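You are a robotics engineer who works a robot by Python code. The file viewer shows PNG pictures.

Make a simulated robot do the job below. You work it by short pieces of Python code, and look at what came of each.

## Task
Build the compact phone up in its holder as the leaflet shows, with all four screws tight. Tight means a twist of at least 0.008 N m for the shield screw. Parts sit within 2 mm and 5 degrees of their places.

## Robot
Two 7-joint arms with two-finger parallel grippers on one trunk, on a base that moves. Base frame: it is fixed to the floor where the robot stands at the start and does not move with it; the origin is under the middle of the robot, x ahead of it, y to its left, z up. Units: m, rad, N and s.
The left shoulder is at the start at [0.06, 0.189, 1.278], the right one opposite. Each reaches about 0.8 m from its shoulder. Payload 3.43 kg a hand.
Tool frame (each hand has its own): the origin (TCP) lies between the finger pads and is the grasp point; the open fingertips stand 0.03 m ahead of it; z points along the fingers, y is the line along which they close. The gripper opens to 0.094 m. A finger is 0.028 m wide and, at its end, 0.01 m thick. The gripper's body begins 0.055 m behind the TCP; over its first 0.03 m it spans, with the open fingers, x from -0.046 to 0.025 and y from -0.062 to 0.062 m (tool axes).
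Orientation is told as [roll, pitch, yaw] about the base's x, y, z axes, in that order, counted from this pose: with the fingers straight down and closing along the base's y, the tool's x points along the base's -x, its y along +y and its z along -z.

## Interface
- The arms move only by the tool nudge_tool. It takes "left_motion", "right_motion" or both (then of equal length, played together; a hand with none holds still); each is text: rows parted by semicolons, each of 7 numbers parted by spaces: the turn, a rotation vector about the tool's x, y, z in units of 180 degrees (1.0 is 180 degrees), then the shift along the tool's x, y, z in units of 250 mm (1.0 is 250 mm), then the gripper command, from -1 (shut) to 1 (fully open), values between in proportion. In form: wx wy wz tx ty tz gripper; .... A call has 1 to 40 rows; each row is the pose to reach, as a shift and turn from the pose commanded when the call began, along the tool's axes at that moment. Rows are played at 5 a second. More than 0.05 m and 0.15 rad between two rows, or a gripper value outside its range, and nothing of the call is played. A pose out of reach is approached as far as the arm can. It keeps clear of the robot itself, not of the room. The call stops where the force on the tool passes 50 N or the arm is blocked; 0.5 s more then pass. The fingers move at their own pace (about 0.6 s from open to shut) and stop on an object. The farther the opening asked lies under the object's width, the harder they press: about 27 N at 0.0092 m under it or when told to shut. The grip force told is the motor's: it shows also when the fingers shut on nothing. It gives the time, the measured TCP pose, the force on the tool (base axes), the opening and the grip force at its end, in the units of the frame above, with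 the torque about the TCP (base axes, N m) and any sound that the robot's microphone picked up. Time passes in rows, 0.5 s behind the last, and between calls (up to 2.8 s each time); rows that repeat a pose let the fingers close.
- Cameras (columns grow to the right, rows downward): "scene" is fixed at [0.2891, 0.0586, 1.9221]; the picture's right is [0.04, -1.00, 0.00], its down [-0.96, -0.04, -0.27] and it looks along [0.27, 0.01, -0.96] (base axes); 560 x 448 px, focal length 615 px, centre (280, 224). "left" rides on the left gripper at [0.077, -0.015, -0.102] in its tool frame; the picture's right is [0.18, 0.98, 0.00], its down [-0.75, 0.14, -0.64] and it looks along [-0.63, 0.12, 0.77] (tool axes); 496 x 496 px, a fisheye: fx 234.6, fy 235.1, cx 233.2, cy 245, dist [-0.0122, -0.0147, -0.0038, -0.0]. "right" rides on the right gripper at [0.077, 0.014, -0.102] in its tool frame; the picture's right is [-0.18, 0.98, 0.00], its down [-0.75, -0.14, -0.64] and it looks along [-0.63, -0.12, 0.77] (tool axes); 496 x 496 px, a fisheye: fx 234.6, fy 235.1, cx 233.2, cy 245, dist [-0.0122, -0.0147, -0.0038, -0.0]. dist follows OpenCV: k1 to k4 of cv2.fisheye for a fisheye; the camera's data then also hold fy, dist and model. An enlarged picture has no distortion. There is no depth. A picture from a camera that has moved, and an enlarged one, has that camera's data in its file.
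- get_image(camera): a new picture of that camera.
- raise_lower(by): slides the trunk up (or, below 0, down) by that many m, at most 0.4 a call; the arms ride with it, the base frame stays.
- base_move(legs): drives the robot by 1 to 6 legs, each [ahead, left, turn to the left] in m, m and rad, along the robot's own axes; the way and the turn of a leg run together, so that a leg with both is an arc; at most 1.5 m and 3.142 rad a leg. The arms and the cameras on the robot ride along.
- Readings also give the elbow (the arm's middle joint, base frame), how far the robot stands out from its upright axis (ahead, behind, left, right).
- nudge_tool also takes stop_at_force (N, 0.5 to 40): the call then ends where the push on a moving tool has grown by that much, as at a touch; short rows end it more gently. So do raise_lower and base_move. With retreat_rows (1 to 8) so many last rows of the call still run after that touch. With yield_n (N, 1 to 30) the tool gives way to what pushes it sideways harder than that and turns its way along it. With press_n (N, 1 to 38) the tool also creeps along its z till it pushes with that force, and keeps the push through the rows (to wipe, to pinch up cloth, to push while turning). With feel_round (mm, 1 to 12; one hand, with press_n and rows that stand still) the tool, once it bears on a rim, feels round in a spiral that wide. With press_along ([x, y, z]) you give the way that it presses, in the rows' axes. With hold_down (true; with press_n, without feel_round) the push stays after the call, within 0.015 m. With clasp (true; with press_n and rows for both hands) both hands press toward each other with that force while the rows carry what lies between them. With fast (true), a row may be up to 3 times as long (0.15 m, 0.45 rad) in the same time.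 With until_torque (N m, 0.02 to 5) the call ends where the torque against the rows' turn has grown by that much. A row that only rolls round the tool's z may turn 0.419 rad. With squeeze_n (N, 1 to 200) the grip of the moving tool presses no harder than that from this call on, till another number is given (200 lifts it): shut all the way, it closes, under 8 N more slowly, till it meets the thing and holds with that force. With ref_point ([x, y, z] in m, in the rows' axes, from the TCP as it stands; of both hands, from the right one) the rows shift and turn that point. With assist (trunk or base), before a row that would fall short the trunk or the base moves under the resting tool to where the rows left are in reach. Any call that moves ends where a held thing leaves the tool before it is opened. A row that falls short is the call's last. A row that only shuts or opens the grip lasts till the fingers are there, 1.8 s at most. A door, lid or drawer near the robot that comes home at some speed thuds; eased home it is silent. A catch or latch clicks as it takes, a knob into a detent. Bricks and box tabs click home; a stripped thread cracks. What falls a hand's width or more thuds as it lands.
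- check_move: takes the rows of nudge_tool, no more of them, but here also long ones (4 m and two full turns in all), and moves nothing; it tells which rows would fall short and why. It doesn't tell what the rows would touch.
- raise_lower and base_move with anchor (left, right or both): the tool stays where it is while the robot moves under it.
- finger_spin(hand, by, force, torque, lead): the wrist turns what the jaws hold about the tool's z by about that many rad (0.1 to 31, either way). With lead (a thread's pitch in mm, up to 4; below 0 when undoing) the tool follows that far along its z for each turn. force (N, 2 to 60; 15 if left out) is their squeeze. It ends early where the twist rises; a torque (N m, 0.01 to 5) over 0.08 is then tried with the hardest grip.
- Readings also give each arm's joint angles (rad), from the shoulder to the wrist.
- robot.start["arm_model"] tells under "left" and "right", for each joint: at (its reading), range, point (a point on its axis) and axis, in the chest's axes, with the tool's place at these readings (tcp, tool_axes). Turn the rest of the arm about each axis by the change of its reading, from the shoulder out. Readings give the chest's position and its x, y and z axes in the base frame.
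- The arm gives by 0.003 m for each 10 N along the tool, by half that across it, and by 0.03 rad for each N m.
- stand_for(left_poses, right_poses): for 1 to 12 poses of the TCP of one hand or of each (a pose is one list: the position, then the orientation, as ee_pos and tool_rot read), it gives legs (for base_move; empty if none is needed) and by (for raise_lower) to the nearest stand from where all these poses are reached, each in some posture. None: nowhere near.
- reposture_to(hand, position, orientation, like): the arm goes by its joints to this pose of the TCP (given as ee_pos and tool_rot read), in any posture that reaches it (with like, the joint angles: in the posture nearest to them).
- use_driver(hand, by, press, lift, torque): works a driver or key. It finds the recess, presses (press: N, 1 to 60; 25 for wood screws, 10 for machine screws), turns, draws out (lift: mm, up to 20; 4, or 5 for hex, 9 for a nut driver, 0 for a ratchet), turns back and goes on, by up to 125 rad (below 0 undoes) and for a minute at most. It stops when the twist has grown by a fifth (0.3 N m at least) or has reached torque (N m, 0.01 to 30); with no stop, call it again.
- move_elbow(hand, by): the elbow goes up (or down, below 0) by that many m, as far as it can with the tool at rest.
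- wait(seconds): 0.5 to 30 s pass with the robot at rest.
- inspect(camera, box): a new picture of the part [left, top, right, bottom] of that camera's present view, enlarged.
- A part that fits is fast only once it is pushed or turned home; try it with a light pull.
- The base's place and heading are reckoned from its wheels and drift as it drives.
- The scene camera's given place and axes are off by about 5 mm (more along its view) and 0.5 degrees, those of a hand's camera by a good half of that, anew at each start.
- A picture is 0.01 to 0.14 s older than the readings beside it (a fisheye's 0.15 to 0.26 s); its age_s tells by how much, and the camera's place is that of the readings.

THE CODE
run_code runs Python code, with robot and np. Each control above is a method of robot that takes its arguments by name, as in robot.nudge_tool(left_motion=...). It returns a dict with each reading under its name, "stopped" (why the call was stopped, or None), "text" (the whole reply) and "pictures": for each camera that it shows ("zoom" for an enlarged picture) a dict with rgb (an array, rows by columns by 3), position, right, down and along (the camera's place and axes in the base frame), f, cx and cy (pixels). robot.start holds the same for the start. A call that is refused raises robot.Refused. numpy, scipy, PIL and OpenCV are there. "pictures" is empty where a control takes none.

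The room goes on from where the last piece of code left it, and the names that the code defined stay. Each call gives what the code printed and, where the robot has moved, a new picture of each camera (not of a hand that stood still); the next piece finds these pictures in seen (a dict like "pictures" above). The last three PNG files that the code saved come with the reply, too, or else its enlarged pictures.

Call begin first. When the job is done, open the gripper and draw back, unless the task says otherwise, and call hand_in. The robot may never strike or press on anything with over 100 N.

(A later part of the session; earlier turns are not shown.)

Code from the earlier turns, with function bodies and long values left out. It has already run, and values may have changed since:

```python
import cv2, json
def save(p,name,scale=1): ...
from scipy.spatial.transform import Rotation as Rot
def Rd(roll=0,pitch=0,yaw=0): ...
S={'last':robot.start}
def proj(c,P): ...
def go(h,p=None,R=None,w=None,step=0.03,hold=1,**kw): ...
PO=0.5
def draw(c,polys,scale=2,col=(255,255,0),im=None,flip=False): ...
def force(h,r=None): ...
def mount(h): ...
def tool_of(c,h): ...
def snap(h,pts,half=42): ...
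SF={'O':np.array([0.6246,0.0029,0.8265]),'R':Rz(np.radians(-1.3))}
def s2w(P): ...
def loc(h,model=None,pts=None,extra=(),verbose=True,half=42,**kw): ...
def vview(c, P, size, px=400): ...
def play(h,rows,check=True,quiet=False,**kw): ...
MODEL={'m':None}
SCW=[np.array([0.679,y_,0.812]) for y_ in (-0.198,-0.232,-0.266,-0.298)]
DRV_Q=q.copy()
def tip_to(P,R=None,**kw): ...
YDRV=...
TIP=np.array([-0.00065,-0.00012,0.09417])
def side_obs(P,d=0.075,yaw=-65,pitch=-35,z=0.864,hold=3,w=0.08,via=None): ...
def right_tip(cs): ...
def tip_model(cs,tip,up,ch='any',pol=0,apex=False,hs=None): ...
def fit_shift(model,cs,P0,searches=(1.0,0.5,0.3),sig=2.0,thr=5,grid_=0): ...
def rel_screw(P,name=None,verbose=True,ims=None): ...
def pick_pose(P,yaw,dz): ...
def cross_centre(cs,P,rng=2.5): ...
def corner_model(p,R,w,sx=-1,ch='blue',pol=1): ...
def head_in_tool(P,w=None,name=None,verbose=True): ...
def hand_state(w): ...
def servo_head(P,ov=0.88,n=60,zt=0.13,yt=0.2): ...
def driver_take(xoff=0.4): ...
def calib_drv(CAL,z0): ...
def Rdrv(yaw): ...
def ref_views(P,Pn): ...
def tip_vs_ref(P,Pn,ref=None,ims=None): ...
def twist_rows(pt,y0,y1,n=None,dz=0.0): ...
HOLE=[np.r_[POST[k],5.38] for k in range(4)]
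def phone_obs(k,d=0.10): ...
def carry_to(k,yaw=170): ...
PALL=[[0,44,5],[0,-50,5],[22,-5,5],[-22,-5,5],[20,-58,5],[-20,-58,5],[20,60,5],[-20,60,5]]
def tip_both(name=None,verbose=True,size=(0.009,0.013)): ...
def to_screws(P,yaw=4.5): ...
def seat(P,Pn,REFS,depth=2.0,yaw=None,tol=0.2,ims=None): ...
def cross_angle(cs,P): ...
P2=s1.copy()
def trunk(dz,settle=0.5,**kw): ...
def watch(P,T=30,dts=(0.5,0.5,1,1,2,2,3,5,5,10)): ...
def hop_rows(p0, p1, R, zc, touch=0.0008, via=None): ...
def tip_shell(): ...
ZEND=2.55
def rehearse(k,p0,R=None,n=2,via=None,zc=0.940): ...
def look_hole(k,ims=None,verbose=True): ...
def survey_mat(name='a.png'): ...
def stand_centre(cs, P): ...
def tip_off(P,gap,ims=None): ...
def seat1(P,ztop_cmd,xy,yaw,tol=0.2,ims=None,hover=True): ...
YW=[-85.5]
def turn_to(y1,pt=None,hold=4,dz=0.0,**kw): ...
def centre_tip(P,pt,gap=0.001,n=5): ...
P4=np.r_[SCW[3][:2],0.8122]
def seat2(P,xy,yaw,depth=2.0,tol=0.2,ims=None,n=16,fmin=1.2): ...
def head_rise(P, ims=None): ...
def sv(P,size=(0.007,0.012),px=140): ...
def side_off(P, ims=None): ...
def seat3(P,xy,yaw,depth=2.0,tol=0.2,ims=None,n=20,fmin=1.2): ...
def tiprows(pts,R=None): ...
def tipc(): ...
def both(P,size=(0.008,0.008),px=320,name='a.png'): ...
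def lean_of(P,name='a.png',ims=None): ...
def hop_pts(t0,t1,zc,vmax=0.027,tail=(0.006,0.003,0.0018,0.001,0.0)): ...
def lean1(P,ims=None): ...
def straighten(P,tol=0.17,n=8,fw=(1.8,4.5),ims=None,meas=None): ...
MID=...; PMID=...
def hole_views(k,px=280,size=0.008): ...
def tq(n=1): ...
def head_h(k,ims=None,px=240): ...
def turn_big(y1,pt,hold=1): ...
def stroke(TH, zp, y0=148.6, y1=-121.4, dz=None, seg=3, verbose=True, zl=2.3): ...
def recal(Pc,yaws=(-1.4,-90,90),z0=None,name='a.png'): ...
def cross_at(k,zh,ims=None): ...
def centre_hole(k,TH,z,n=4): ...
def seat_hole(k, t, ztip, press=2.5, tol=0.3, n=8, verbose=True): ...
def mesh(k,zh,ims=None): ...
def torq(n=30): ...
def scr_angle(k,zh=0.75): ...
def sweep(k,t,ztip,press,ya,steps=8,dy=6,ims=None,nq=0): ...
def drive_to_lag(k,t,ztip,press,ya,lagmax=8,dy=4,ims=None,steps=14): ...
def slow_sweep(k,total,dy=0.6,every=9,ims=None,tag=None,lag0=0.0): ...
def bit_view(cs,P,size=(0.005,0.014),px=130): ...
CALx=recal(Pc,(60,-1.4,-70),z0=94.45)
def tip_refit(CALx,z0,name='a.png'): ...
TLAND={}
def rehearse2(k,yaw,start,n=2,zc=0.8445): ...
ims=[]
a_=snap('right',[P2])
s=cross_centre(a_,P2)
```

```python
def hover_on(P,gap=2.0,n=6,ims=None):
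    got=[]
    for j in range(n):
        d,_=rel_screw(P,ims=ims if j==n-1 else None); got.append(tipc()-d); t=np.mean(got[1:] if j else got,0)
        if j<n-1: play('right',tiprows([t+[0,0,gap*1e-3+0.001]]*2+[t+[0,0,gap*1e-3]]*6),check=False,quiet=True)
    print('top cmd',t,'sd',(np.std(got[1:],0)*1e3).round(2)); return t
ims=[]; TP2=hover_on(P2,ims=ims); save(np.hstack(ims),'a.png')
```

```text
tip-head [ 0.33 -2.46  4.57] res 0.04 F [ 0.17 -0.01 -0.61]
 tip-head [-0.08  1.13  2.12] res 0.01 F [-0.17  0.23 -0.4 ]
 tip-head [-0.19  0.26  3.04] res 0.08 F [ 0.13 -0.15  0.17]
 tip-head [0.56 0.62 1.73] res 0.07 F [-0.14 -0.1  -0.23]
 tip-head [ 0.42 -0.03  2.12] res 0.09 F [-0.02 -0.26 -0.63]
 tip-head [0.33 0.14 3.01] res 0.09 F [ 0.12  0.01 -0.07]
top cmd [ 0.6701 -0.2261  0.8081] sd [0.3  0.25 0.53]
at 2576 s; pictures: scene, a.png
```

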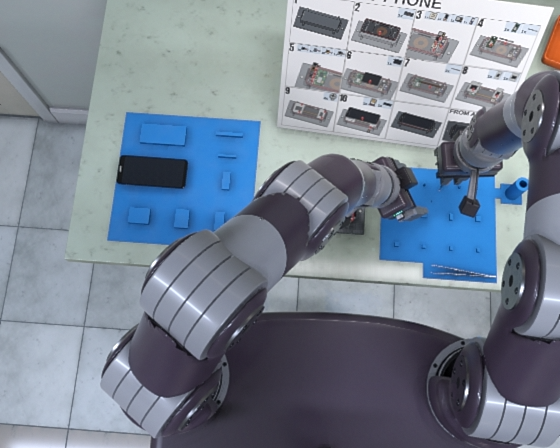

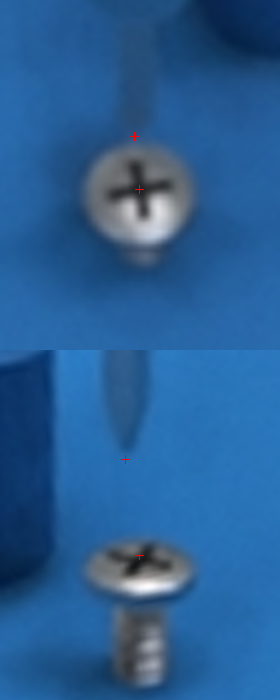

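```python
def enter_screw(P,top,n=14,ims=None,gap=1.0):
    got=[top.copy()]*3
    for j in range(n):
        t=np.mean(got,0); play('right',tiprows([t+[0,0,gap*1e-3+0.0009]]*2+[t+[0,0,gap*1e-3]]*6),check=False,quiet=True)
        im_=[]; d,_=rel_screw(P,ims=im_); got.append(tipc()-d)
        if np.linalg.norm(d[:2])<0.00028 and d[2]<0.00125: break
    else:
        if ims is not None: ims+=im_
        return False
    if ims is not None: ims+=im_
    t=np.mean(got,0); t[:2]=(t[:2]+tipc()[:2]-d[:2])/2
    play('right',tiprows([t-[0,0,0.0004],t-[0,0,0.0011]]+[t-[0,0,0.0015]]*5),check=False); return True
ims=[]
ok=enter_screw(P2,TP2,ims=ims); print(ok)
i2=[]
if ok: print(lean_of(P2,ims=i2)*1e3); save(i2[0],'b.png')
save(np.hstack(ims),'a.png')
```

```text
tip-head [0.23 0.29 1.9 ] res 0.06 F [-0.23 -0.06 -0.47]
 tip-head [0.11 0.44 0.75] res 0.06 F [-0.07  0.25 -0.28]
 tip-head [-0.1  -0.29  0.63] res 0.08 F [ 0.17 -0.05 -0.42]
 tip-head [-0.22 -0.14  1.48] res 0.07 F [ 0.09 -0.19 -0.15]
 tip-head [-0.28 -0.15  1.43] res 0.19 F [-0.04 -0.01 -0.34]
 tip-head [0.65 0.05 0.35] res 0.10 F [-0.12 -0.22 -0.46]
 tip-head [ 0.4  -0.43  1.05] res 0.05 F [-0.05 -0.24 -0.33]
 tip-head [ 0.2  -0.14  0.93] res 0.07 F [-0.18  0.2  -0.18]
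right at [ 0.6682 -0.2262  0.9008] [-0.  -3.9  4.7] err [ 0.9 -1.2 -1.2] [ 0.4 -0.1 -0.6] F [-0.14, 0.25, -0.25] w 0.0127 gf 26.7
True
[-0.0266 -0.0603]
at 2591 s; pictures: scene, right, b.png, a.png
```

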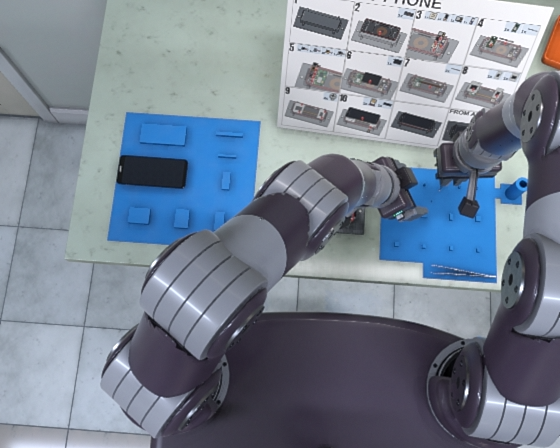

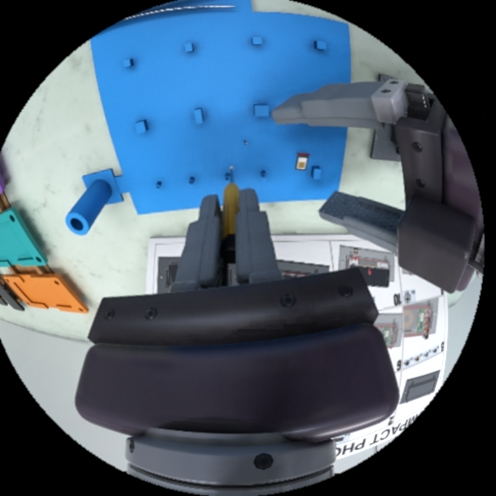

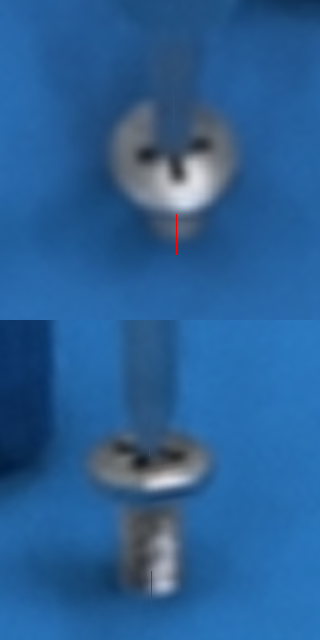

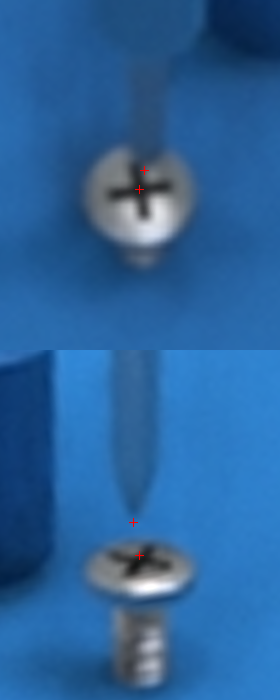

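```python
ims=[]
ok=straighten(P2,meas=lambda P,i:lean_of(P,ims=i),n=10)
side_obs(s2w(HOLE[3]),d=0.112,yaw=-70,pitch=-36,z=0.876,via=0.905)
ok=straighten(P2,ims=ims,n=10); print(ok,tipc())
if ok:
    t0=tipc(); MID=np.array([0.645,-0.137,t0[2]+0.0002])
    play('right',tiprows(hop_pts(t0,MID,0.824)+[MID]*3),check=False)
    print(lean1(PMID,ims)*1e3)
save(np.hstack(ims),'a.png')
```

```text
lean [-0.03 -0.06] [-0.14  0.25 -0.25]
  lean [-0.31  0.59] [0.   0.29 2.87]
  lean [-0.39  0.79] [ 0.29 -0.15  2.78]
  lean [-0.32 -0.23] [ 0.21 -0.35  2.63]
  lean [ 0.23 -0.01] [0.28 0.12 2.86]
  lean [ 0.45 -0.07] [-0.04  0.42  2.34]
  lean [-0.01 -0.15] [-0.6   0.07  3.2 ]
  lean [ 0.64 -1.1 ] [-0.53  0.66  3.3 ]
  lean [-0.09 -0.08] [0.33 0.18 2.93]
True [ 0.6702 -0.2267  0.8055]
right at [ 0.6433 -0.1371  0.9   ] [-0.  -3.9  4.7] err [ 0.4 -0.8 -0.3] [ 0.3 -0.2 -0.4] F [0.0, -0.54, 1.78] w 0.0127 gf 26.3
[ 0.3819 -0.0606]
at 2607 s; pictures: scene, right, left, a.png
```

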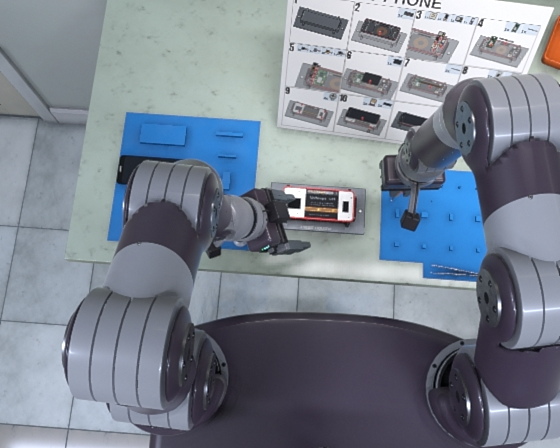

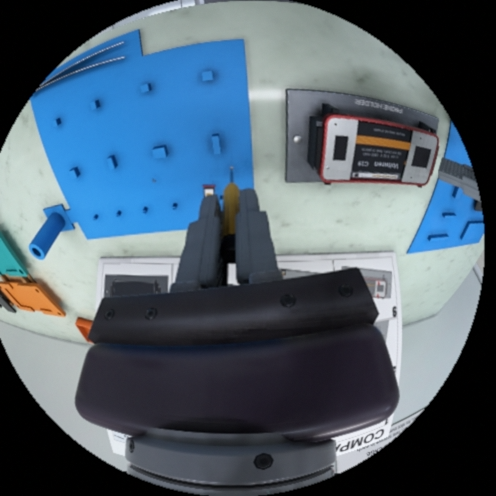

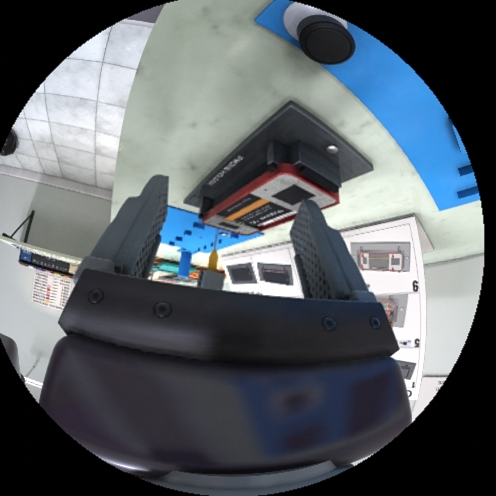

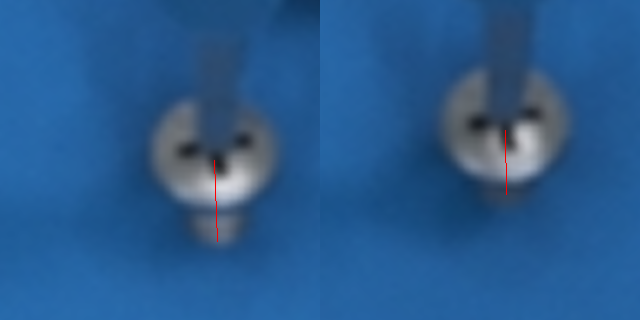

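```python
ims=[]
ok=straighten(PMID,ims=ims,tol=0.3,fw=(2.3,4.5),n=8)
if ok:
    t1=TLAND[3]-[0,0,0.0005]
    play('right',tiprows(hop_pts(tipc(),t1,0.8445)+[t1]*4),check=False)
    ims=[]; e=look_hole(3,ims)
save(np.hstack(ims),'a.png')
```

```text
lean [ 0.56 -0.05] [ 0.   -0.54  1.78]
  lean [-0.59 -0.08] [-0.24  0.22  2.99]
  lean [ 0.1  -0.06] [ 0.76 -0.41  4.93]
  lean [ 0.3  -0.07] [ 0.05 -0.04  2.69]
  lean [ 0.34 -0.06] [ 0.32 -0.14  2.57]
  lean [ 0.3  -0.07] [ 0.17 -0.3   2.62]
  lean [ 0.26 -0.08] [ 0.1  -0.24  5.58]
  lean [ 0.25 -0.06] [ 0.24 -0.46  5.  ]
at 2617 s; pictures: scene, a.png
```

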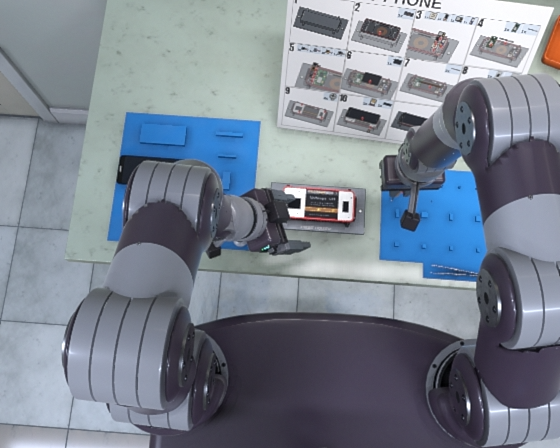

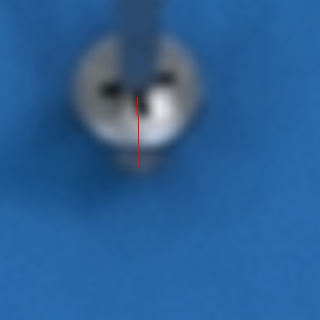

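```python
t1=TLAND[3]-[0,0,0.0005]
play('right',tiprows(hop_pts(tipc(),t1,0.8445)+[t1]*4),check=False)
ims=[]; e=look_hole(3,ims)
save(np.hstack(ims),'a.png')
```

```text
right at [ 0.5992 -0.0529  0.9289] [-0.  -3.9  4.7] err [ 0.9 -0.3 -1.3] [ 0.3 -0.  -0.5] F [-0.02, 0.02, -0.07] w 0.0127 gf 26.4
tip-hole [0.18 0.31 1.99] right only [0.36 0.32 1.77] F [-0.02  0.02 -0.07]
at 2621 s; pictures: scene, right, a.png
```

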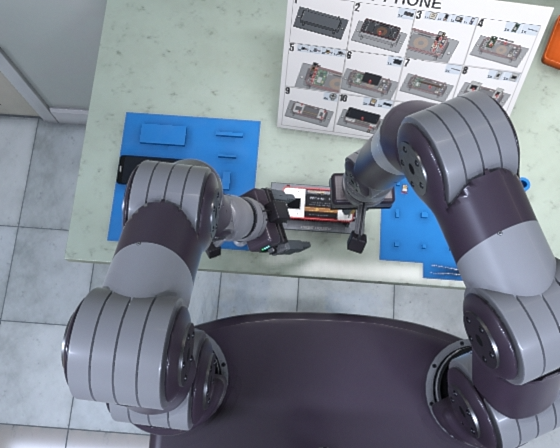

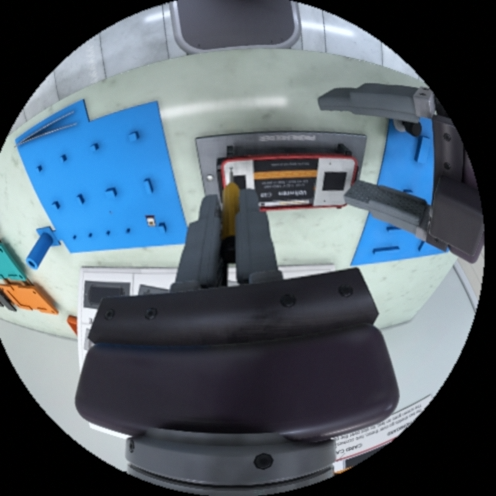

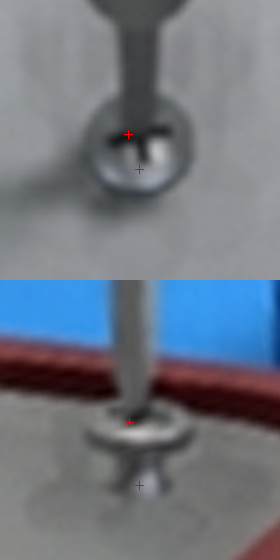

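```python
print(S['last']["right joints allow a turn about the tool's z of"])
def run_down(k,t,ztip,ya,yb,press=2.5,ims=None,first=False,seg=90):
    # one clockwise stroke from yaw ya to yb; returns (t, ztip, lag)
    if not first:
        up=t+[0,0,ztip*1e-3+0.0018]; play('right',tiprows([up]*3),check=False,quiet=True); turn_big(ya,up,hold=1)
    ok,t,e=seat_hole(k,t,ztip,press=press,tol=0.35)
    if not ok: return t,ztip,None
    lag=0
    while YW[0]>yb+0.1:
        dy=min(seg,YW[0]-yb); dz=-0.385*dy/360; f=force('right'); dzc=np.clip((f[2]-press)/2.6*0.5,-0.3,0.3)
        r=turn_to(YW[0]-dy,dz=(dz+dzc)*1e-3,hold=2,check=False); ztip=max(ztip+dz,-0.2); lag,e=mesh(k,ztip+0.9,ims); print('  yaw %.0f lag %.0f'%(YW[0],lag),e,force('right'),'ztip %.2f'%ztip)
        if abs(lag)>20: break
    return t,ztip,lag
T3=TLAND[3]-[0,0,ZEND*1e-3]; ims=[]; hs=[]; zt=1.15
T3,zt,lag=run_down(3,T3,zt,4.7,-115.3,ims=ims,first=True,seg=60); head_h(3,hs)
for j in range(2):
    if lag is None or abs(lag)>20: break
    T3,zt,lag=run_down(3,T3,zt,154.7,-115.3,ims=ims,seg=67.5); head_h(3,hs)
save(np.hstack(ims),'a.png'); save(np.hstack(hs),'b.png')
```

```text
[2.443, -5.76]
  seat [ 0.46 -0.48  1.52] [-0.26 -0.79  3.89]
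  seat [0.25 0.16 0.74] [-0.16 -0.1   1.52]
  yaw -55 lag 1 [ 0.21 -0.1   1.08] [ 0.27 -0.33  3.25] ztip 1.09
  yaw -115 lag -0 [ 0.09 -0.24  1.03] [-1.1  -0.32  3.24] ztip 1.02
  seat [ 0.37 -0.59  1.81] [-0.33 -0.3   4.22]
  seat [-0.2   0.09  0.89] [-0.29 -0.15  1.71]
  yaw 87 lag 4 [-0.05  0.31  1.04] [-0.13 -0.5   2.59] ztip 0.95
  yaw 20 lag 1 [0.13 0.14 1.22] [-0.1  -0.42  2.13] ztip 0.88
  yaw -48 lag 2 [ 0.23 -0.16  0.85] [ 0.39 -0.33  3.52] ztip 0.81
  yaw -115 lag 0 [ 0.05 -0.1   0.84] [-0.9  -0.83  3.04] ztip 0.73
  seat [-0.13  0.01  0.66] [-0.64  0.11  2.17]
  yaw 87 lag 4 [-0.07  0.1   0.82] [ 0.11 -0.23  2.72] ztip 0.66
  yaw 20 lag 2 [-0.17  0.08  1.37] [ 0.23 -0.29  2.7 ] ztip 0.59
  yaw -48 lag 2 [ 0.07 -0.02  0.61] [ 0.35 -1.12  2.39] ztip 0.52
  yaw -115 lag 6 [0.08 0.14 0.66] [ 0.37 -1.12  2.76] ztip 0.44
at 2670 s; pictures: scene, right, a.png, b.png
```

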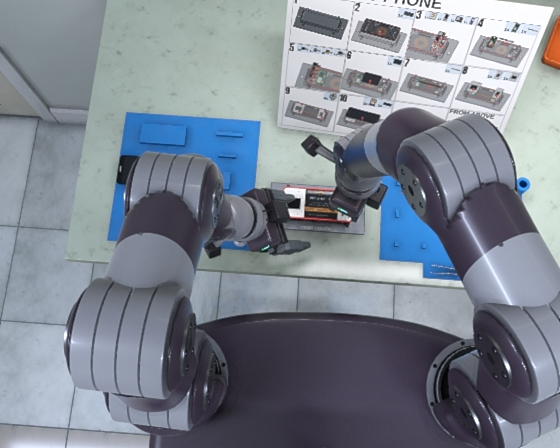

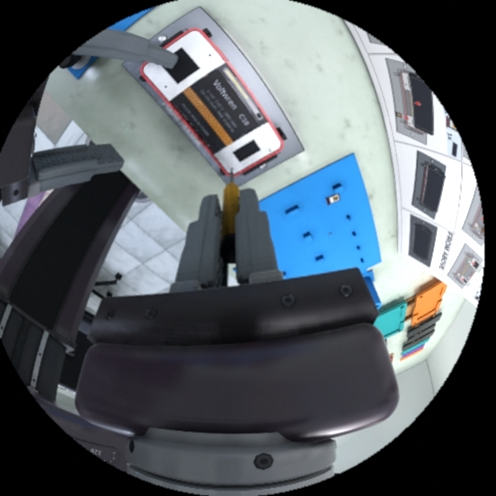

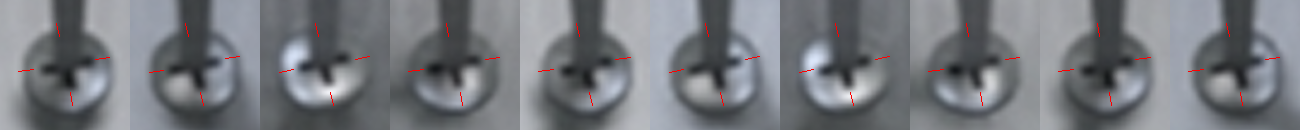

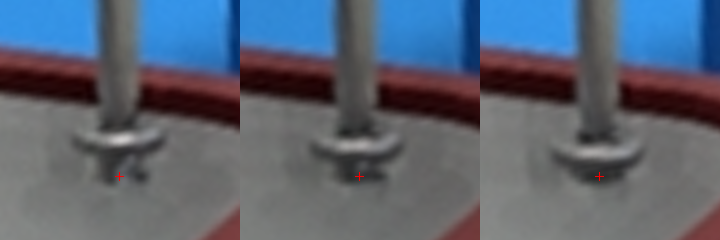

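```python
ims=[]; hs=[]
for j in range(4):
    T3,zt,lag=run_down(3,T3,zt,154.7,-115.3,ims=ims,seg=54); head_h(3,hs)
    if lag is None or abs(lag)>20: break
save(np.hstack(ims[-10:]),'a.png'); save(np.hstack(hs),'b.png')
```

```text
seat [ 0.09 -0.05  0.56] [-0.36 -0.39  3.26]
  yaw 101 lag 5 [0.02 0.02 0.45] [ 0.12 -0.47  3.26] ztip 0.39
  yaw 47 lag 2 [-0.05 -0.02  0.55] [-0.19  0.16  2.66] ztip 0.33
  yaw -7 lag 4 [-0.11  0.04  0.69] [-0.07  0.18  3.03] ztip 0.27
  yaw -61 lag 3 [0.01 0.05 0.44] [ 0.5  -0.4   2.21] ztip 0.21
  yaw -115 lag 5 [0.01 0.07 0.46] [ 1.15 -0.07  2.6 ] ztip 0.16
  seat [ 0.13 -0.13  0.53] [-0.44  0.09  2.1 ]
  yaw 101 lag 5 [ 0.04  0.12 -0.01] [-0.6  -0.33  4.69] ztip 0.10
  yaw 47 lag -6 [-0.23 -0.01  0.22] [ 0.88 -0.16  2.34] ztip 0.04
  yaw -7 lag 4 [-0.08  0.1   0.35] [ 0.19 -0.76  2.85] ztip -0.02
  yaw -61 lag 1 [-0.02  0.14  0.12] [ 0.54 -0.98  2.47] ztip -0.08
  yaw -115 lag 5 [0.07 0.12 0.1 ] [ 0.8  -0.27  2.74] ztip -0.13
  seat [-0.48  0.17  0.73] [-0.98 -0.57  4.98]
  seat [0.34 0.39 0.71] [-0.48  0.67  4.27]
  seat [ 0.13 -0.17  0.1 ] [-0.52 -0.19  2.67]
  yaw 101 lag 6 [ 0.09 -0.05 -0.09] [-0.45 -0.47  4.76] ztip -0.19
  yaw 47 lag 1 [-0.04 -0.03 -0.02] [ 0.31 -0.47  3.27] ztip -0.20
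  yaw -7 lag 5 [-0.27  0.04  0.44] [-0.19  0.28  2.4 ] ztip -0.20
  yaw -61 lag 3 [ 0.    0.   -0.03] [ 0.54 -0.88  1.97] ztip -0.20
  yaw -115 lag -45 [ 0.    0.06 -0.11] [ 0.88 -0.55  2.93] ztip -0.20
at 2734 s; pictures: scene, a.png, b.png
```

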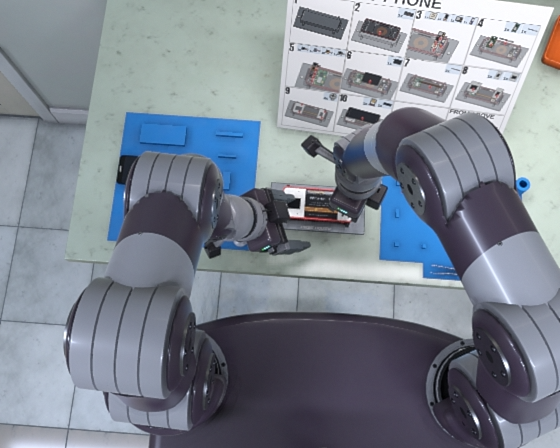

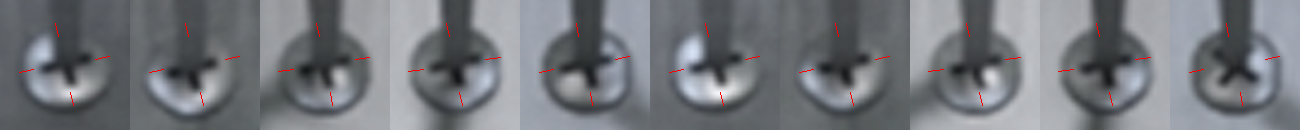

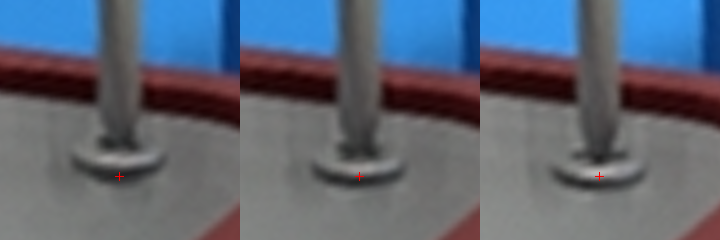

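```python
def tighten(k,t,ya,press=8.0,ims=None):
    t,out=drive_to_lag(k,t,-0.2,press,ya,lagmax=10,dy=6,ims=ims,steps=12)
    o=slow_sweep(k,21.6,dy=0.8,every=9,ims=ims,tag=(k,press),lag0=out[-1][1])
    print('twist %.4f +- %.4f'%(o[:,1].mean(),0.021/np.sqrt(len(o))))
    play('right',tiprows([tipc()+[0,0,0.002],tipc()+[0,0,0.004]]+[tipc()+[0,0,0.007]]*4),check=False,quiet=True); return t
ims=[]
T3=tighten(3,T3,20.0,ims=ims); hs=[]; head_h(3,hs)
save(np.hstack(ims),'a.png'); save(hs[0],'b.png')
```

```text
seat [ 0.01  0.1  -0.2 ] [-0.49 -0.8   8.15]
yaw 14.0 lag -1.8 screw 12.2 tipz -0.40 Fz 7.28 Tz 0.01 [0.1  0.06] [-0.49 -0.96]
yaw 8.0 lag -3.6 screw 4.4 tipz 0.04 Fz 7.14 Tz 0.00 [0.03 0.11] [-0.5  -0.53]
yaw 2.0 lag 3.2 screw 5.2 tipz -0.14 Fz 7.46 Tz 0.03 [0.16 0.08] [-0.12 -1.51]
yaw -4.0 lag 7.5 screw 3.5 tipz 0.04 Fz 9.10 Tz 0.04 [0.06 0.36] [-0.43 -1.62]
yaw -10.0 lag 16.3 screw 6.3 tipz 0.22 Fz 7.41 Tz 0.01 [0.03 0.27] [ 0.   -0.44]
yaw -17.2 lag 20.5 screw 3.3 [ 0.25  0.28 -0.03] T 0.0299 F [-0.4 -1.1  8.8]
yaw -24.4 lag 29.1 screw 4.7 [0.35 0.15 0.09] T 0.0159 F [ 0.1 -1.   6.8]
yaw -31.6 lag 38.1 screw 6.5 [ 0.23  0.11 -0.03] T 0.0291 F [ 0.2 -1.   7.3]
twist 0.0250 +- 0.0040
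at 2759 s; pictures: scene, right, a.png, b.png
```

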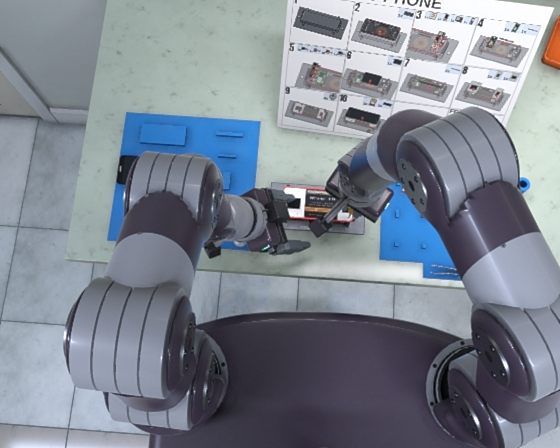

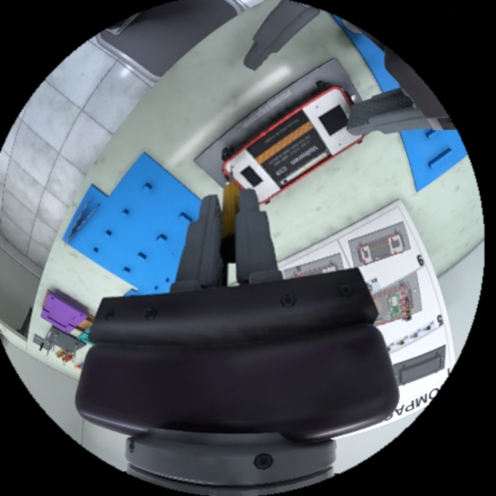

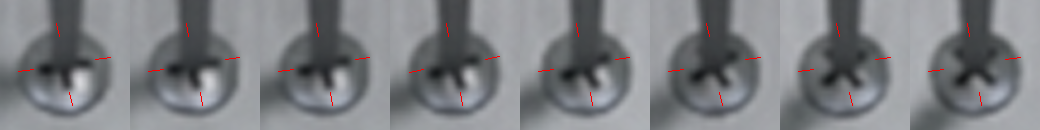

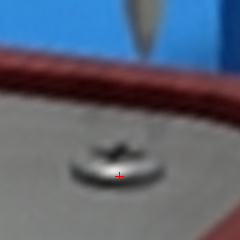

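```python
def quick_cal(Pc,yaws=(-1.4,-70),name='a.png'):
    CALx=[]
    tip_to(np.r_[tipc()[:2],max(tipc()[2],Pc[2])],hold=0,quiet=True); tip_to(Pc,hold=0,quiet=True)
    for y_ in yaws:
        turn_big(y_,Pc,hold=4) if abs(y_-YW[0])>0.1 else go('right',hold=4,quiet=True); pt=tipc()
        c1=loc('right',MODEL['m'],pts=PALL,extra=[pt],verbose=False); c2=loc('left',MODEL['m'],pts=PALL,extra=[pt+[0,0,0.012]],verbose=False); CALx.append((c1[-1:],c2[-1:]))
    x0=YDRV[:2].copy(); tip_refit(CALx,YDRV[2],name); YDRV[3]-=(YDRV[0]-x0[0])/100; print(YDRV); return CALx
CALx=quick_cal(s2w([-16,-50,5.4+5]),yaws=(-40,-1.4),name='b.png')
tip_to(np.r_[tipc()[:2],0.86],hold=0,quiet=True); tip_to([0.66,-0.42,0.90],hold=0,quiet=True)
P3=np.r_[SCW[2][:2],0.8122]
# left camera straight above the stand
Rm,pm=mount('left'); print(pm)
for yaw,pitch,hc in ((-65,-30,0.135),(-65,-40,0.12)):
    R=Rd(0,pitch,yaw); p=P3+[0,0,hc]-R@pm; print(p,(p+R@[0.013,0,0.03]).round(3),np.degrees(np.arccos(-(R@Rm)[2,2])))
for yaw,pitch,hc in ((-65,15,0.135),(-65,30,0.13),(-65,0,0.15)):
    R=Rd(0,pitch,yaw); p=P3+[0,0,hc]-R@pm; print(p,(p+R@[0.013,0,0.03]).round(3),np.degrees(np.arccos(-(R@Rm)[2,2])))
```

```text
[[ 4.9  -0.1  94.2 ]
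 [ 0.26 -0.98 94.2 ]]
left sees tip off by [-0.65 -0.01 -0.72]
left sees tip off by [-1.77 -0.59 -0.44]
[ 2.5814 -0.5401 94.2    -0.0471 -0.0005  1.5751  0.631   0.033 ]
[ 0.0716 -0.0137 -0.0947]
[ 0.7364 -0.358   0.901 ] [ 0.738 -0.361  0.869] 69.61357316868772
[ 0.739  -0.3637  0.9057] [ 0.743 -0.372  0.874] 79.53680000223153
[ 0.709  -0.2993  0.8372] [ 0.7   -0.281  0.812] 25.341711391141587
[ 0.6963 -0.2721  0.8244] [ 0.685 -0.248  0.805] 11.654317208129306
[ 0.7204 -0.3237  0.8675] [ 0.715 -0.312  0.838] 39.95333715858792
at 2767 s; pictures: scene, right, b.png
```

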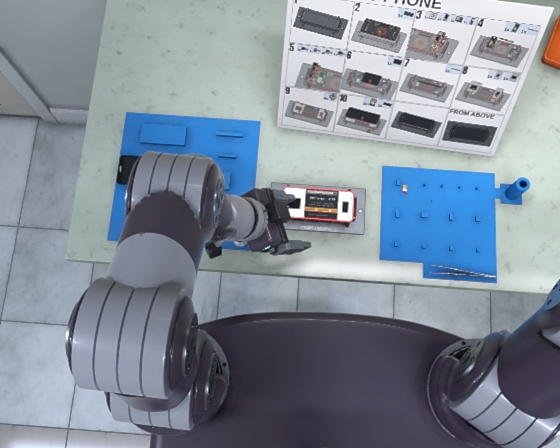

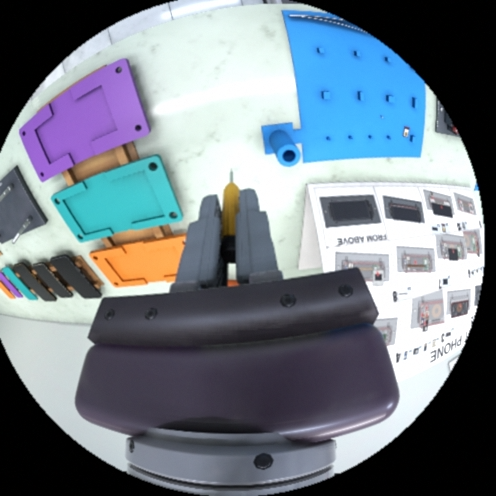

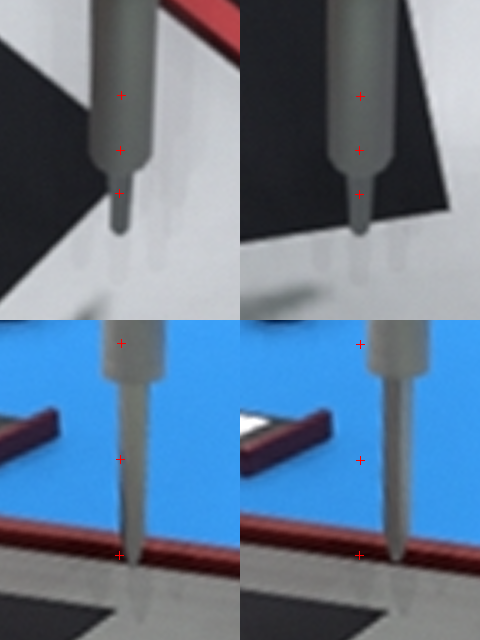

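```python
YDRV[:4]=[4.9,-0.08,94.2,-0.0703]; TIP[:]=YDRV[:3]*1e-3
Rm,pm=mount('right'); R=Rd(0,0,85); p=P3+[0,0,0.205]-R@pm; print(p,p+R@TIP)
tip_to([0.66,-0.30,0.88],Rdrv(40),hold=0,quiet=True)
go('right',p+[0,0,0.02],R,hold=0,quiet=True); go('right',p,R,hold=4,quiet=True)
a_=snap('right',[P3,P4],half=20); print(a_[0]['position']-P3)
def topv(c,P,size=0.008,px=400):
    g_=(np.arange(px)+0.5-px/2)*size/px; A_,B_=np.meshgrid(-g_,-g_,indexing='ij'); uv=np.float32(proj(c,np.stack([A_,B_,0*A_],-1)+P)); return cv2.remap(c['rgb'],uv[...,0]-PO,uv[...,1]-PO,cv2.INTER_CUBIC)
im=np.hstack([topv(a_[0],P3),topv(a_[1],P4)]); save(np.vstack([im,np.uint8(255*(im/255.)**0.5)]),'a.png')
```

```text
[ 0.7008 -0.1866  0.9142] [ 0.7005 -0.1915  0.82  ]
[-0.0019 -0.0024  0.2034]
at 2773 s; pictures: scene, right, a.png
```

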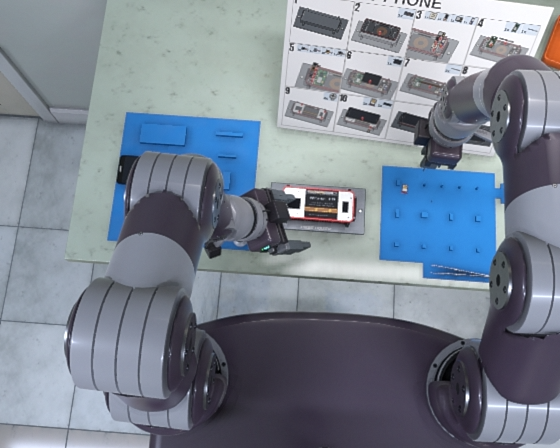

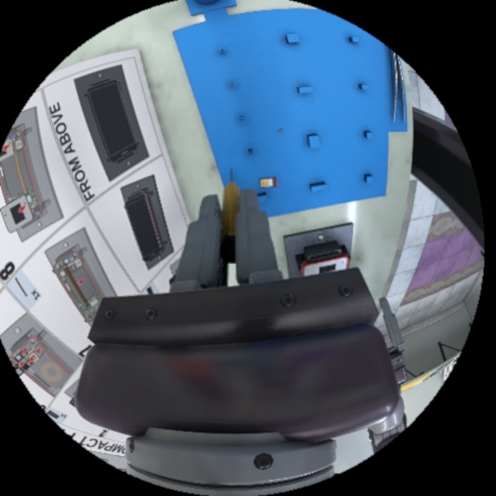

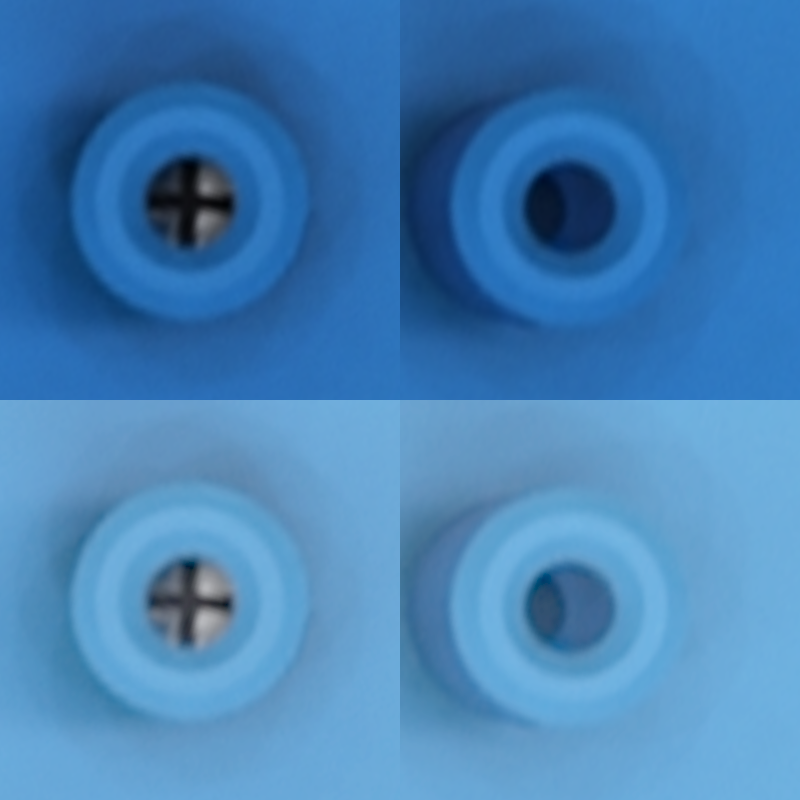

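```python
def bore_look(P,offs=(-0.022,0.022),ims=None,yaw=85):
    Rm,pm=mount('right'); R=Rd(0,0,yaw); o=[]
    for dy in offs:
        p=P+[0,dy,0.207]-R@pm
        go('right',p,R,hold=4,quiet=True,step=0.025); c=snap('right',[P],half=20)[0]
        Pt=P-[0,0,0.0015]; im=topv(c,Pt,0.008,400); f_=np.float32(im); L_=np.log(f_.mean(2)+10)
        # bore mouth: dark-or-grey disc in blue
        m_=cv2.GaussianBlur(f_[...,2]-f_[...,0],(0,0),2); yy,xx=np.mgrid[-70:71,-70:71]/50; rr=np.hypot(xx,yy); K=np.float32(((rr>1.0)&(rr<1.3))/np.sum((rr>1.0)&(rr<1.3))-((rr>0.65)&(rr<0.92))/np.sum((rr>0.65)&(rr<0.92)))
        sc=cv2.filter2D(m_,-1,K); i,j=np.unravel_index(sc[100:300,100:300].argmax(),(200,200)); i+=100; j+=100
        red=cv2.GaussianBlur(f_[...,0],(0,0),1.5); best=[]
        I,J=np.mgrid[:400,:400]; disc=np.hypot(I-i,J-j)<40
        for a in np.arange(-45,45,3.0):
            ca,sa=np.cos(np.radians(a)),np.sin(np.radians(a))
            for di in range(-10,11,2):
                for dj in range(-40,41,1):
                    X=-(I[disc]-i-di)/50; Y=-(J[disc]-j-dj)/50; u=X*ca+Y*sa; v=-X*sa+Y*ca; t_=np.maximum(np.exp(-(u/0.17)**2)*(abs(v)<1),np.exp(-(v/0.17)**2)*(abs(u)<1))
                    best.append((-np.corrcoef(t_,red[disc])[0,1],a,di,dj))
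        s_,a,di,dj=max(best); slope=(c['position'][1]-P[1])/(c['position'][2]-Pt[2]); o.append((slope,-dj/50,a,s_))
        if ims is not None:
            im=np.uint8(255*(im/255.)**0.6).copy(); cv2.circle(im,(j,i),47,(255,255,0)); cv2.drawMarker(im,(j+dj,i+di),(255,0,0),cv2.MARKER_CROSS,8); ims.append(im[i-100:i+100,j-100:j+100])
    o=np.array(o); YW[0]=yaw
    if len(o)>1: print('cross lies %.2f mm under the bore mouth'%((o[1,1]-o[0,1])/(o[1,0]-o[0,0])),'angle',o[:,2],'score',o[:,3].round(2))
    else: print('cross lies %.2f mm under the bore mouth'%(o[0,1]/o[0,0]),'angle',o[:,2],'score',o[:,3].round(2))
    return o
ims=[]; o=bore_look(P3,ims=ims); print(o); save(cv2.resize(np.hstack(ims),None,fx=2,fy=2),'a.png')
```

```text
cross lies 3.44 mm under the bore mouth angle [-3. -3.] score [0.71 0.6 ]
[[-0.1192 -0.32   -3.      0.7094]
 [ 0.096   0.42   -3.      0.6013]]
at 2775 s; pictures: scene, right, a.png
```

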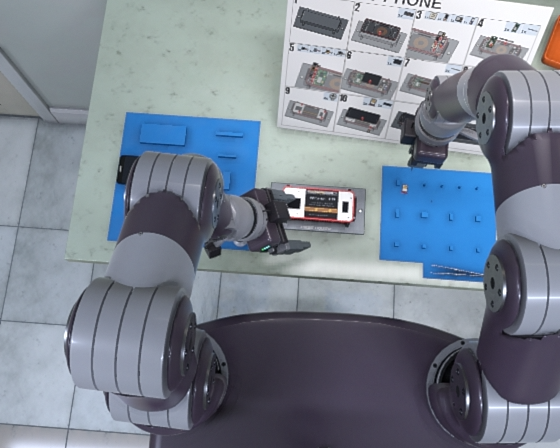

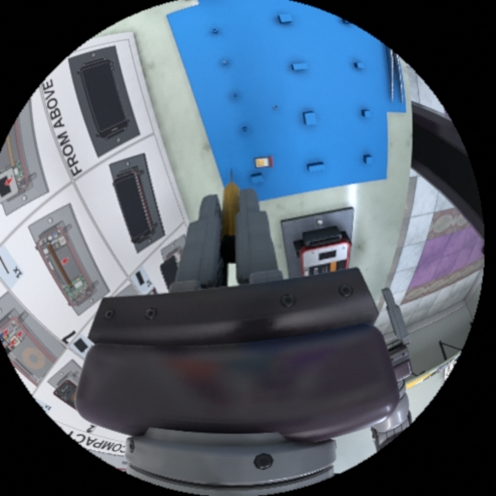

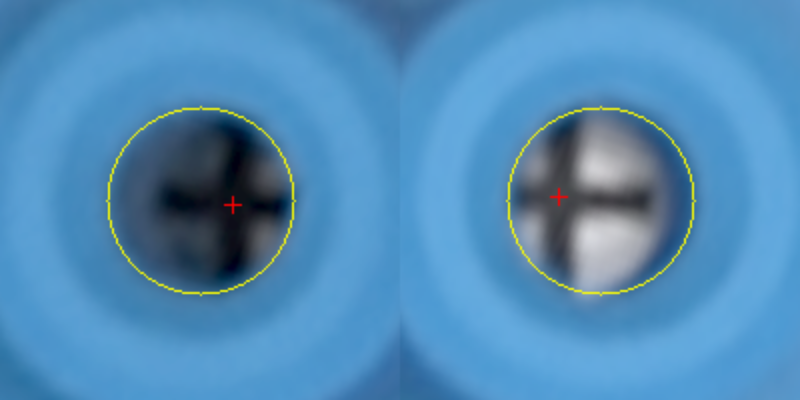

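```python
tip_to([0.665,-0.27,0.85],Rdrv(0),hold=0,quiet=True); YW[0]=0
Rt=Rot.from_euler('y',-30,degrees=True).as_matrix()@Rdrv(0)
tip_to([P4[0]-0.008,P4[1],0.83],Rt,hold=0,quiet=True)
side_obs(P4,d=0.095,via=0.905)
tip_to([P4[0]-0.006,P4[1],0.8075],hold=4,step=0.008,quiet=True)
ims=[sv(P4-[0,0,0.006],(0.014,0.014),260)]
for dx in (-0.004,-0.003,-0.002,-0.001):
    play('right',tiprows([[P4[0]+dx,P4[1],0.8075]]*6),check=False,quiet=True); f=force('right'); print(dx,f); ims.append(sv(P4-[0,0,0.006],(0.014,0.014),260))
    if np.linalg.norm(f)>1.5: break
play('right',tiprows([[P4[0]-0.006,P4[1],0.8085]]*2+[[P4[0]-0.008,P4[1],0.82]]*2),check=False,quiet=True)
save(np.hstack(ims),'a.png')
```

```text
-0.004 [-0.02 -0.02 -0.2 ]
-0.003 [ 0.01  0.09 -0.2 ]
-0.002 [-0.08 -0.26  0.2 ]
-0.001 [-0.73 -0.02 -0.01]
at 2794 s; pictures: scene, right, left, a.png
```

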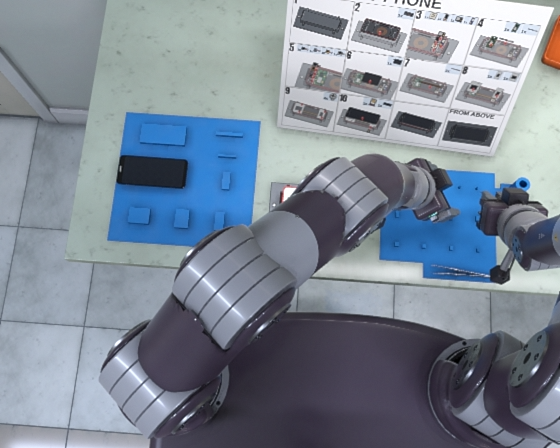

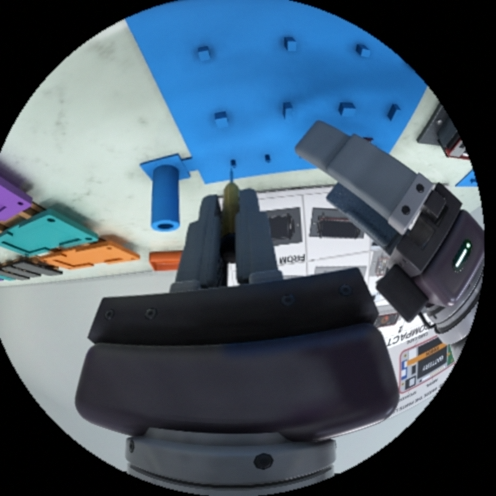

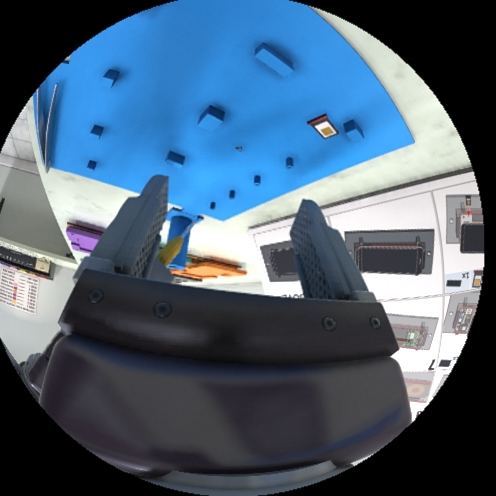

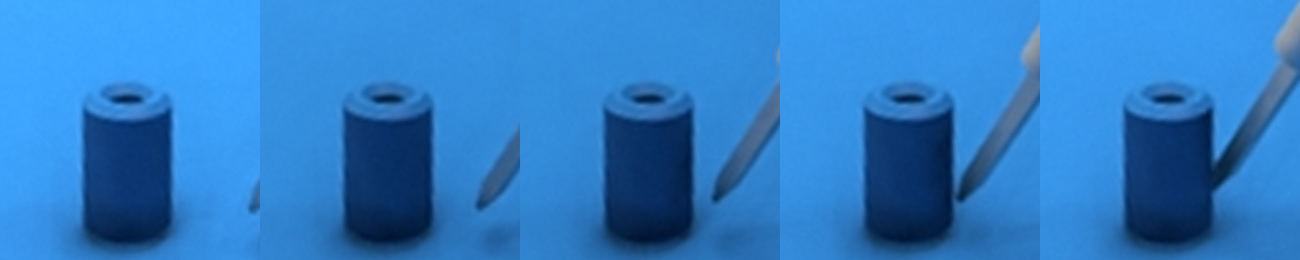

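```python
play('right',tiprows([[P4[0]-0.006,P4[1],0.8085]]*3+[[P4[0]-0.002,P4[1],0.8075]]*3),check=False,quiet=True); ims=[]
for dx in (-0.001,-0.0002):
    play('right',tiprows([[P4[0]+dx,P4[1],0.8075]]*6),check=False,quiet=True); f=force('right'); print(dx,f); ims.append(sv(P4-[0,0,0.006],(0.014,0.014),260))
    if np.linalg.norm(f)>1.5: break
play('right',tiprows([[P4[0]-0.006,P4[1],0.8085]]*2+[[P4[0]-0.008,P4[1],0.825]]*2),check=False,quiet=True)
side_obs(P3,d=0.08,via=0.88)
tip_to([P3[0],P3[1],0.828],Rdrv(-3),hold=0,quiet=True); YW[0]=-3
tip_to([P3[0],P3[1],0.817],hold=4,quiet=True,step=0.005)
i2=[]; print(tip_off(P3,0.004,i2)*1e3,side_off(P3+[0,0,0.004],i2)); ims.append(sv(P3,(0.014,0.014),260))
save(np.hstack(ims),'a.png')
```

```text
-0.001 [-0.27  0.31  0.  ]
-0.0002 [-1.56 -0.14  0.19]
Traceback (most recent call last):
  File "code253", line 8, in <module>
    tip_to([P3[0],P3[1],0.828],Rdrv(-3),hold=0,quiet=True); YW[0]=-3
    ~~~~~~^^^^^^^^^^^^^^^^^^^^^^^^^^^^^^^^^^^^^^^^^^^^^^^^
  File "code149", line 6, in tip_to
    return go('right',np.array(P)-R@TIP,R,**kw)
  File "code14", line 37, in go
    return play(h,path_rows(h,[(p,R,None if w is None else gcmd(w))],step=step,hold=hold),**kw)
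  File "code41", line 7, in play
    if 'every row is in reach' not in t: raise RuntimeError(t)
                                         ^^^^^^^^^^^^^^^^^^^^^
RuntimeError: right hand would fall short: row 6 (row 6: the arm can't take that pose from this posture; short by 0.009 m and 0.07 rad; another posture of the arm reaches the last pose; with assist the robot looks for a place from which the rows are in reach)
at 2801 s; pictures: scene, right, left, 9942_zoom.png, 9945_zoom.png
```

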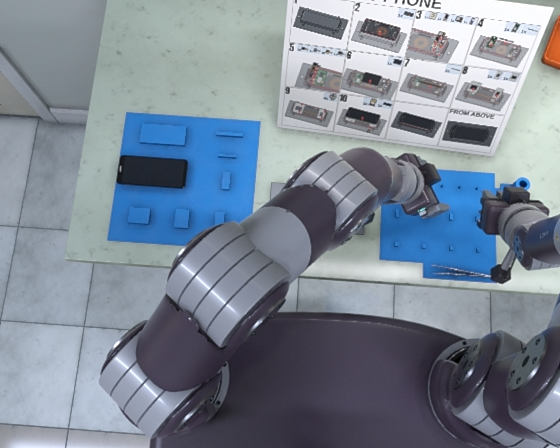

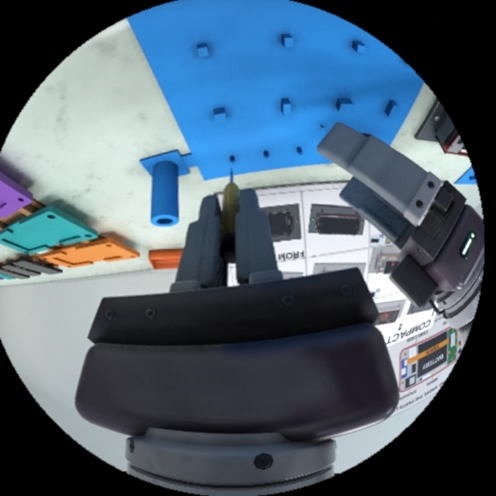

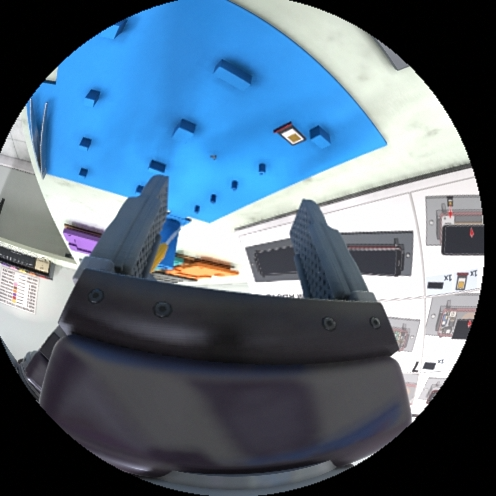

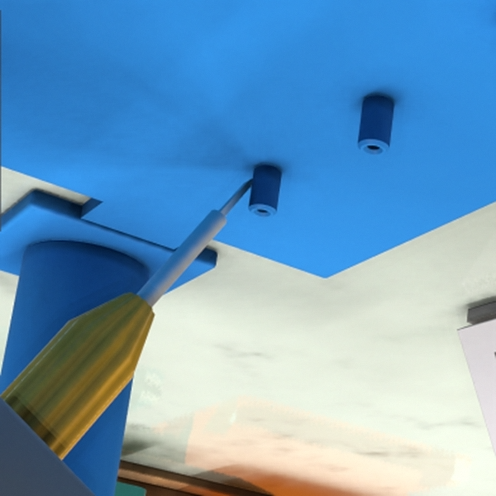

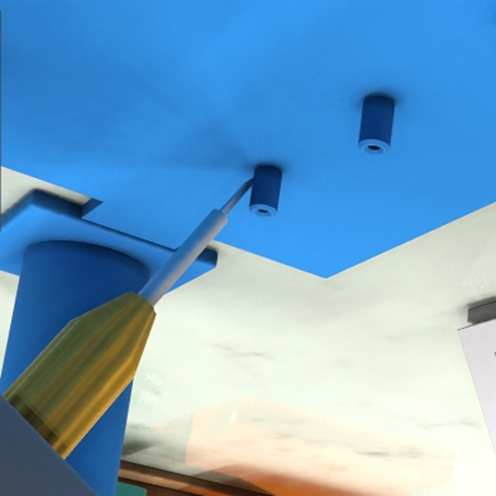

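```python
print(S['last']['right_joint angles'],S['last']['right_elbow'],S['last']['chest position'], DRV_Q)
tip_to(tipc()+[0,0,0.03],hold=0,quiet=True)
side_obs(P3,d=0.13,z=0.89)
R=Rdrv(-3); p=np.array([0.665,-0.29,0.875])-R@TIP
try:
    go('right',p,R,hold=2)
except RuntimeError as e: print(e)
print(S['last']['right_joint angles'],S['last']['right_elbow'])
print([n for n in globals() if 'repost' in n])
```

```text
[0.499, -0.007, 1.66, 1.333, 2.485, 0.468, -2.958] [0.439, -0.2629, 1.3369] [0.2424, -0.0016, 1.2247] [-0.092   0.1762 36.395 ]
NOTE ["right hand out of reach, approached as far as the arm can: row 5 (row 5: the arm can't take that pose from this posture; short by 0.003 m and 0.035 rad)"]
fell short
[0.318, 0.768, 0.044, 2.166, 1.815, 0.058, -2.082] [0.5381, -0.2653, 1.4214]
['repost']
at 2805 s; pictures: scene, right, left
```

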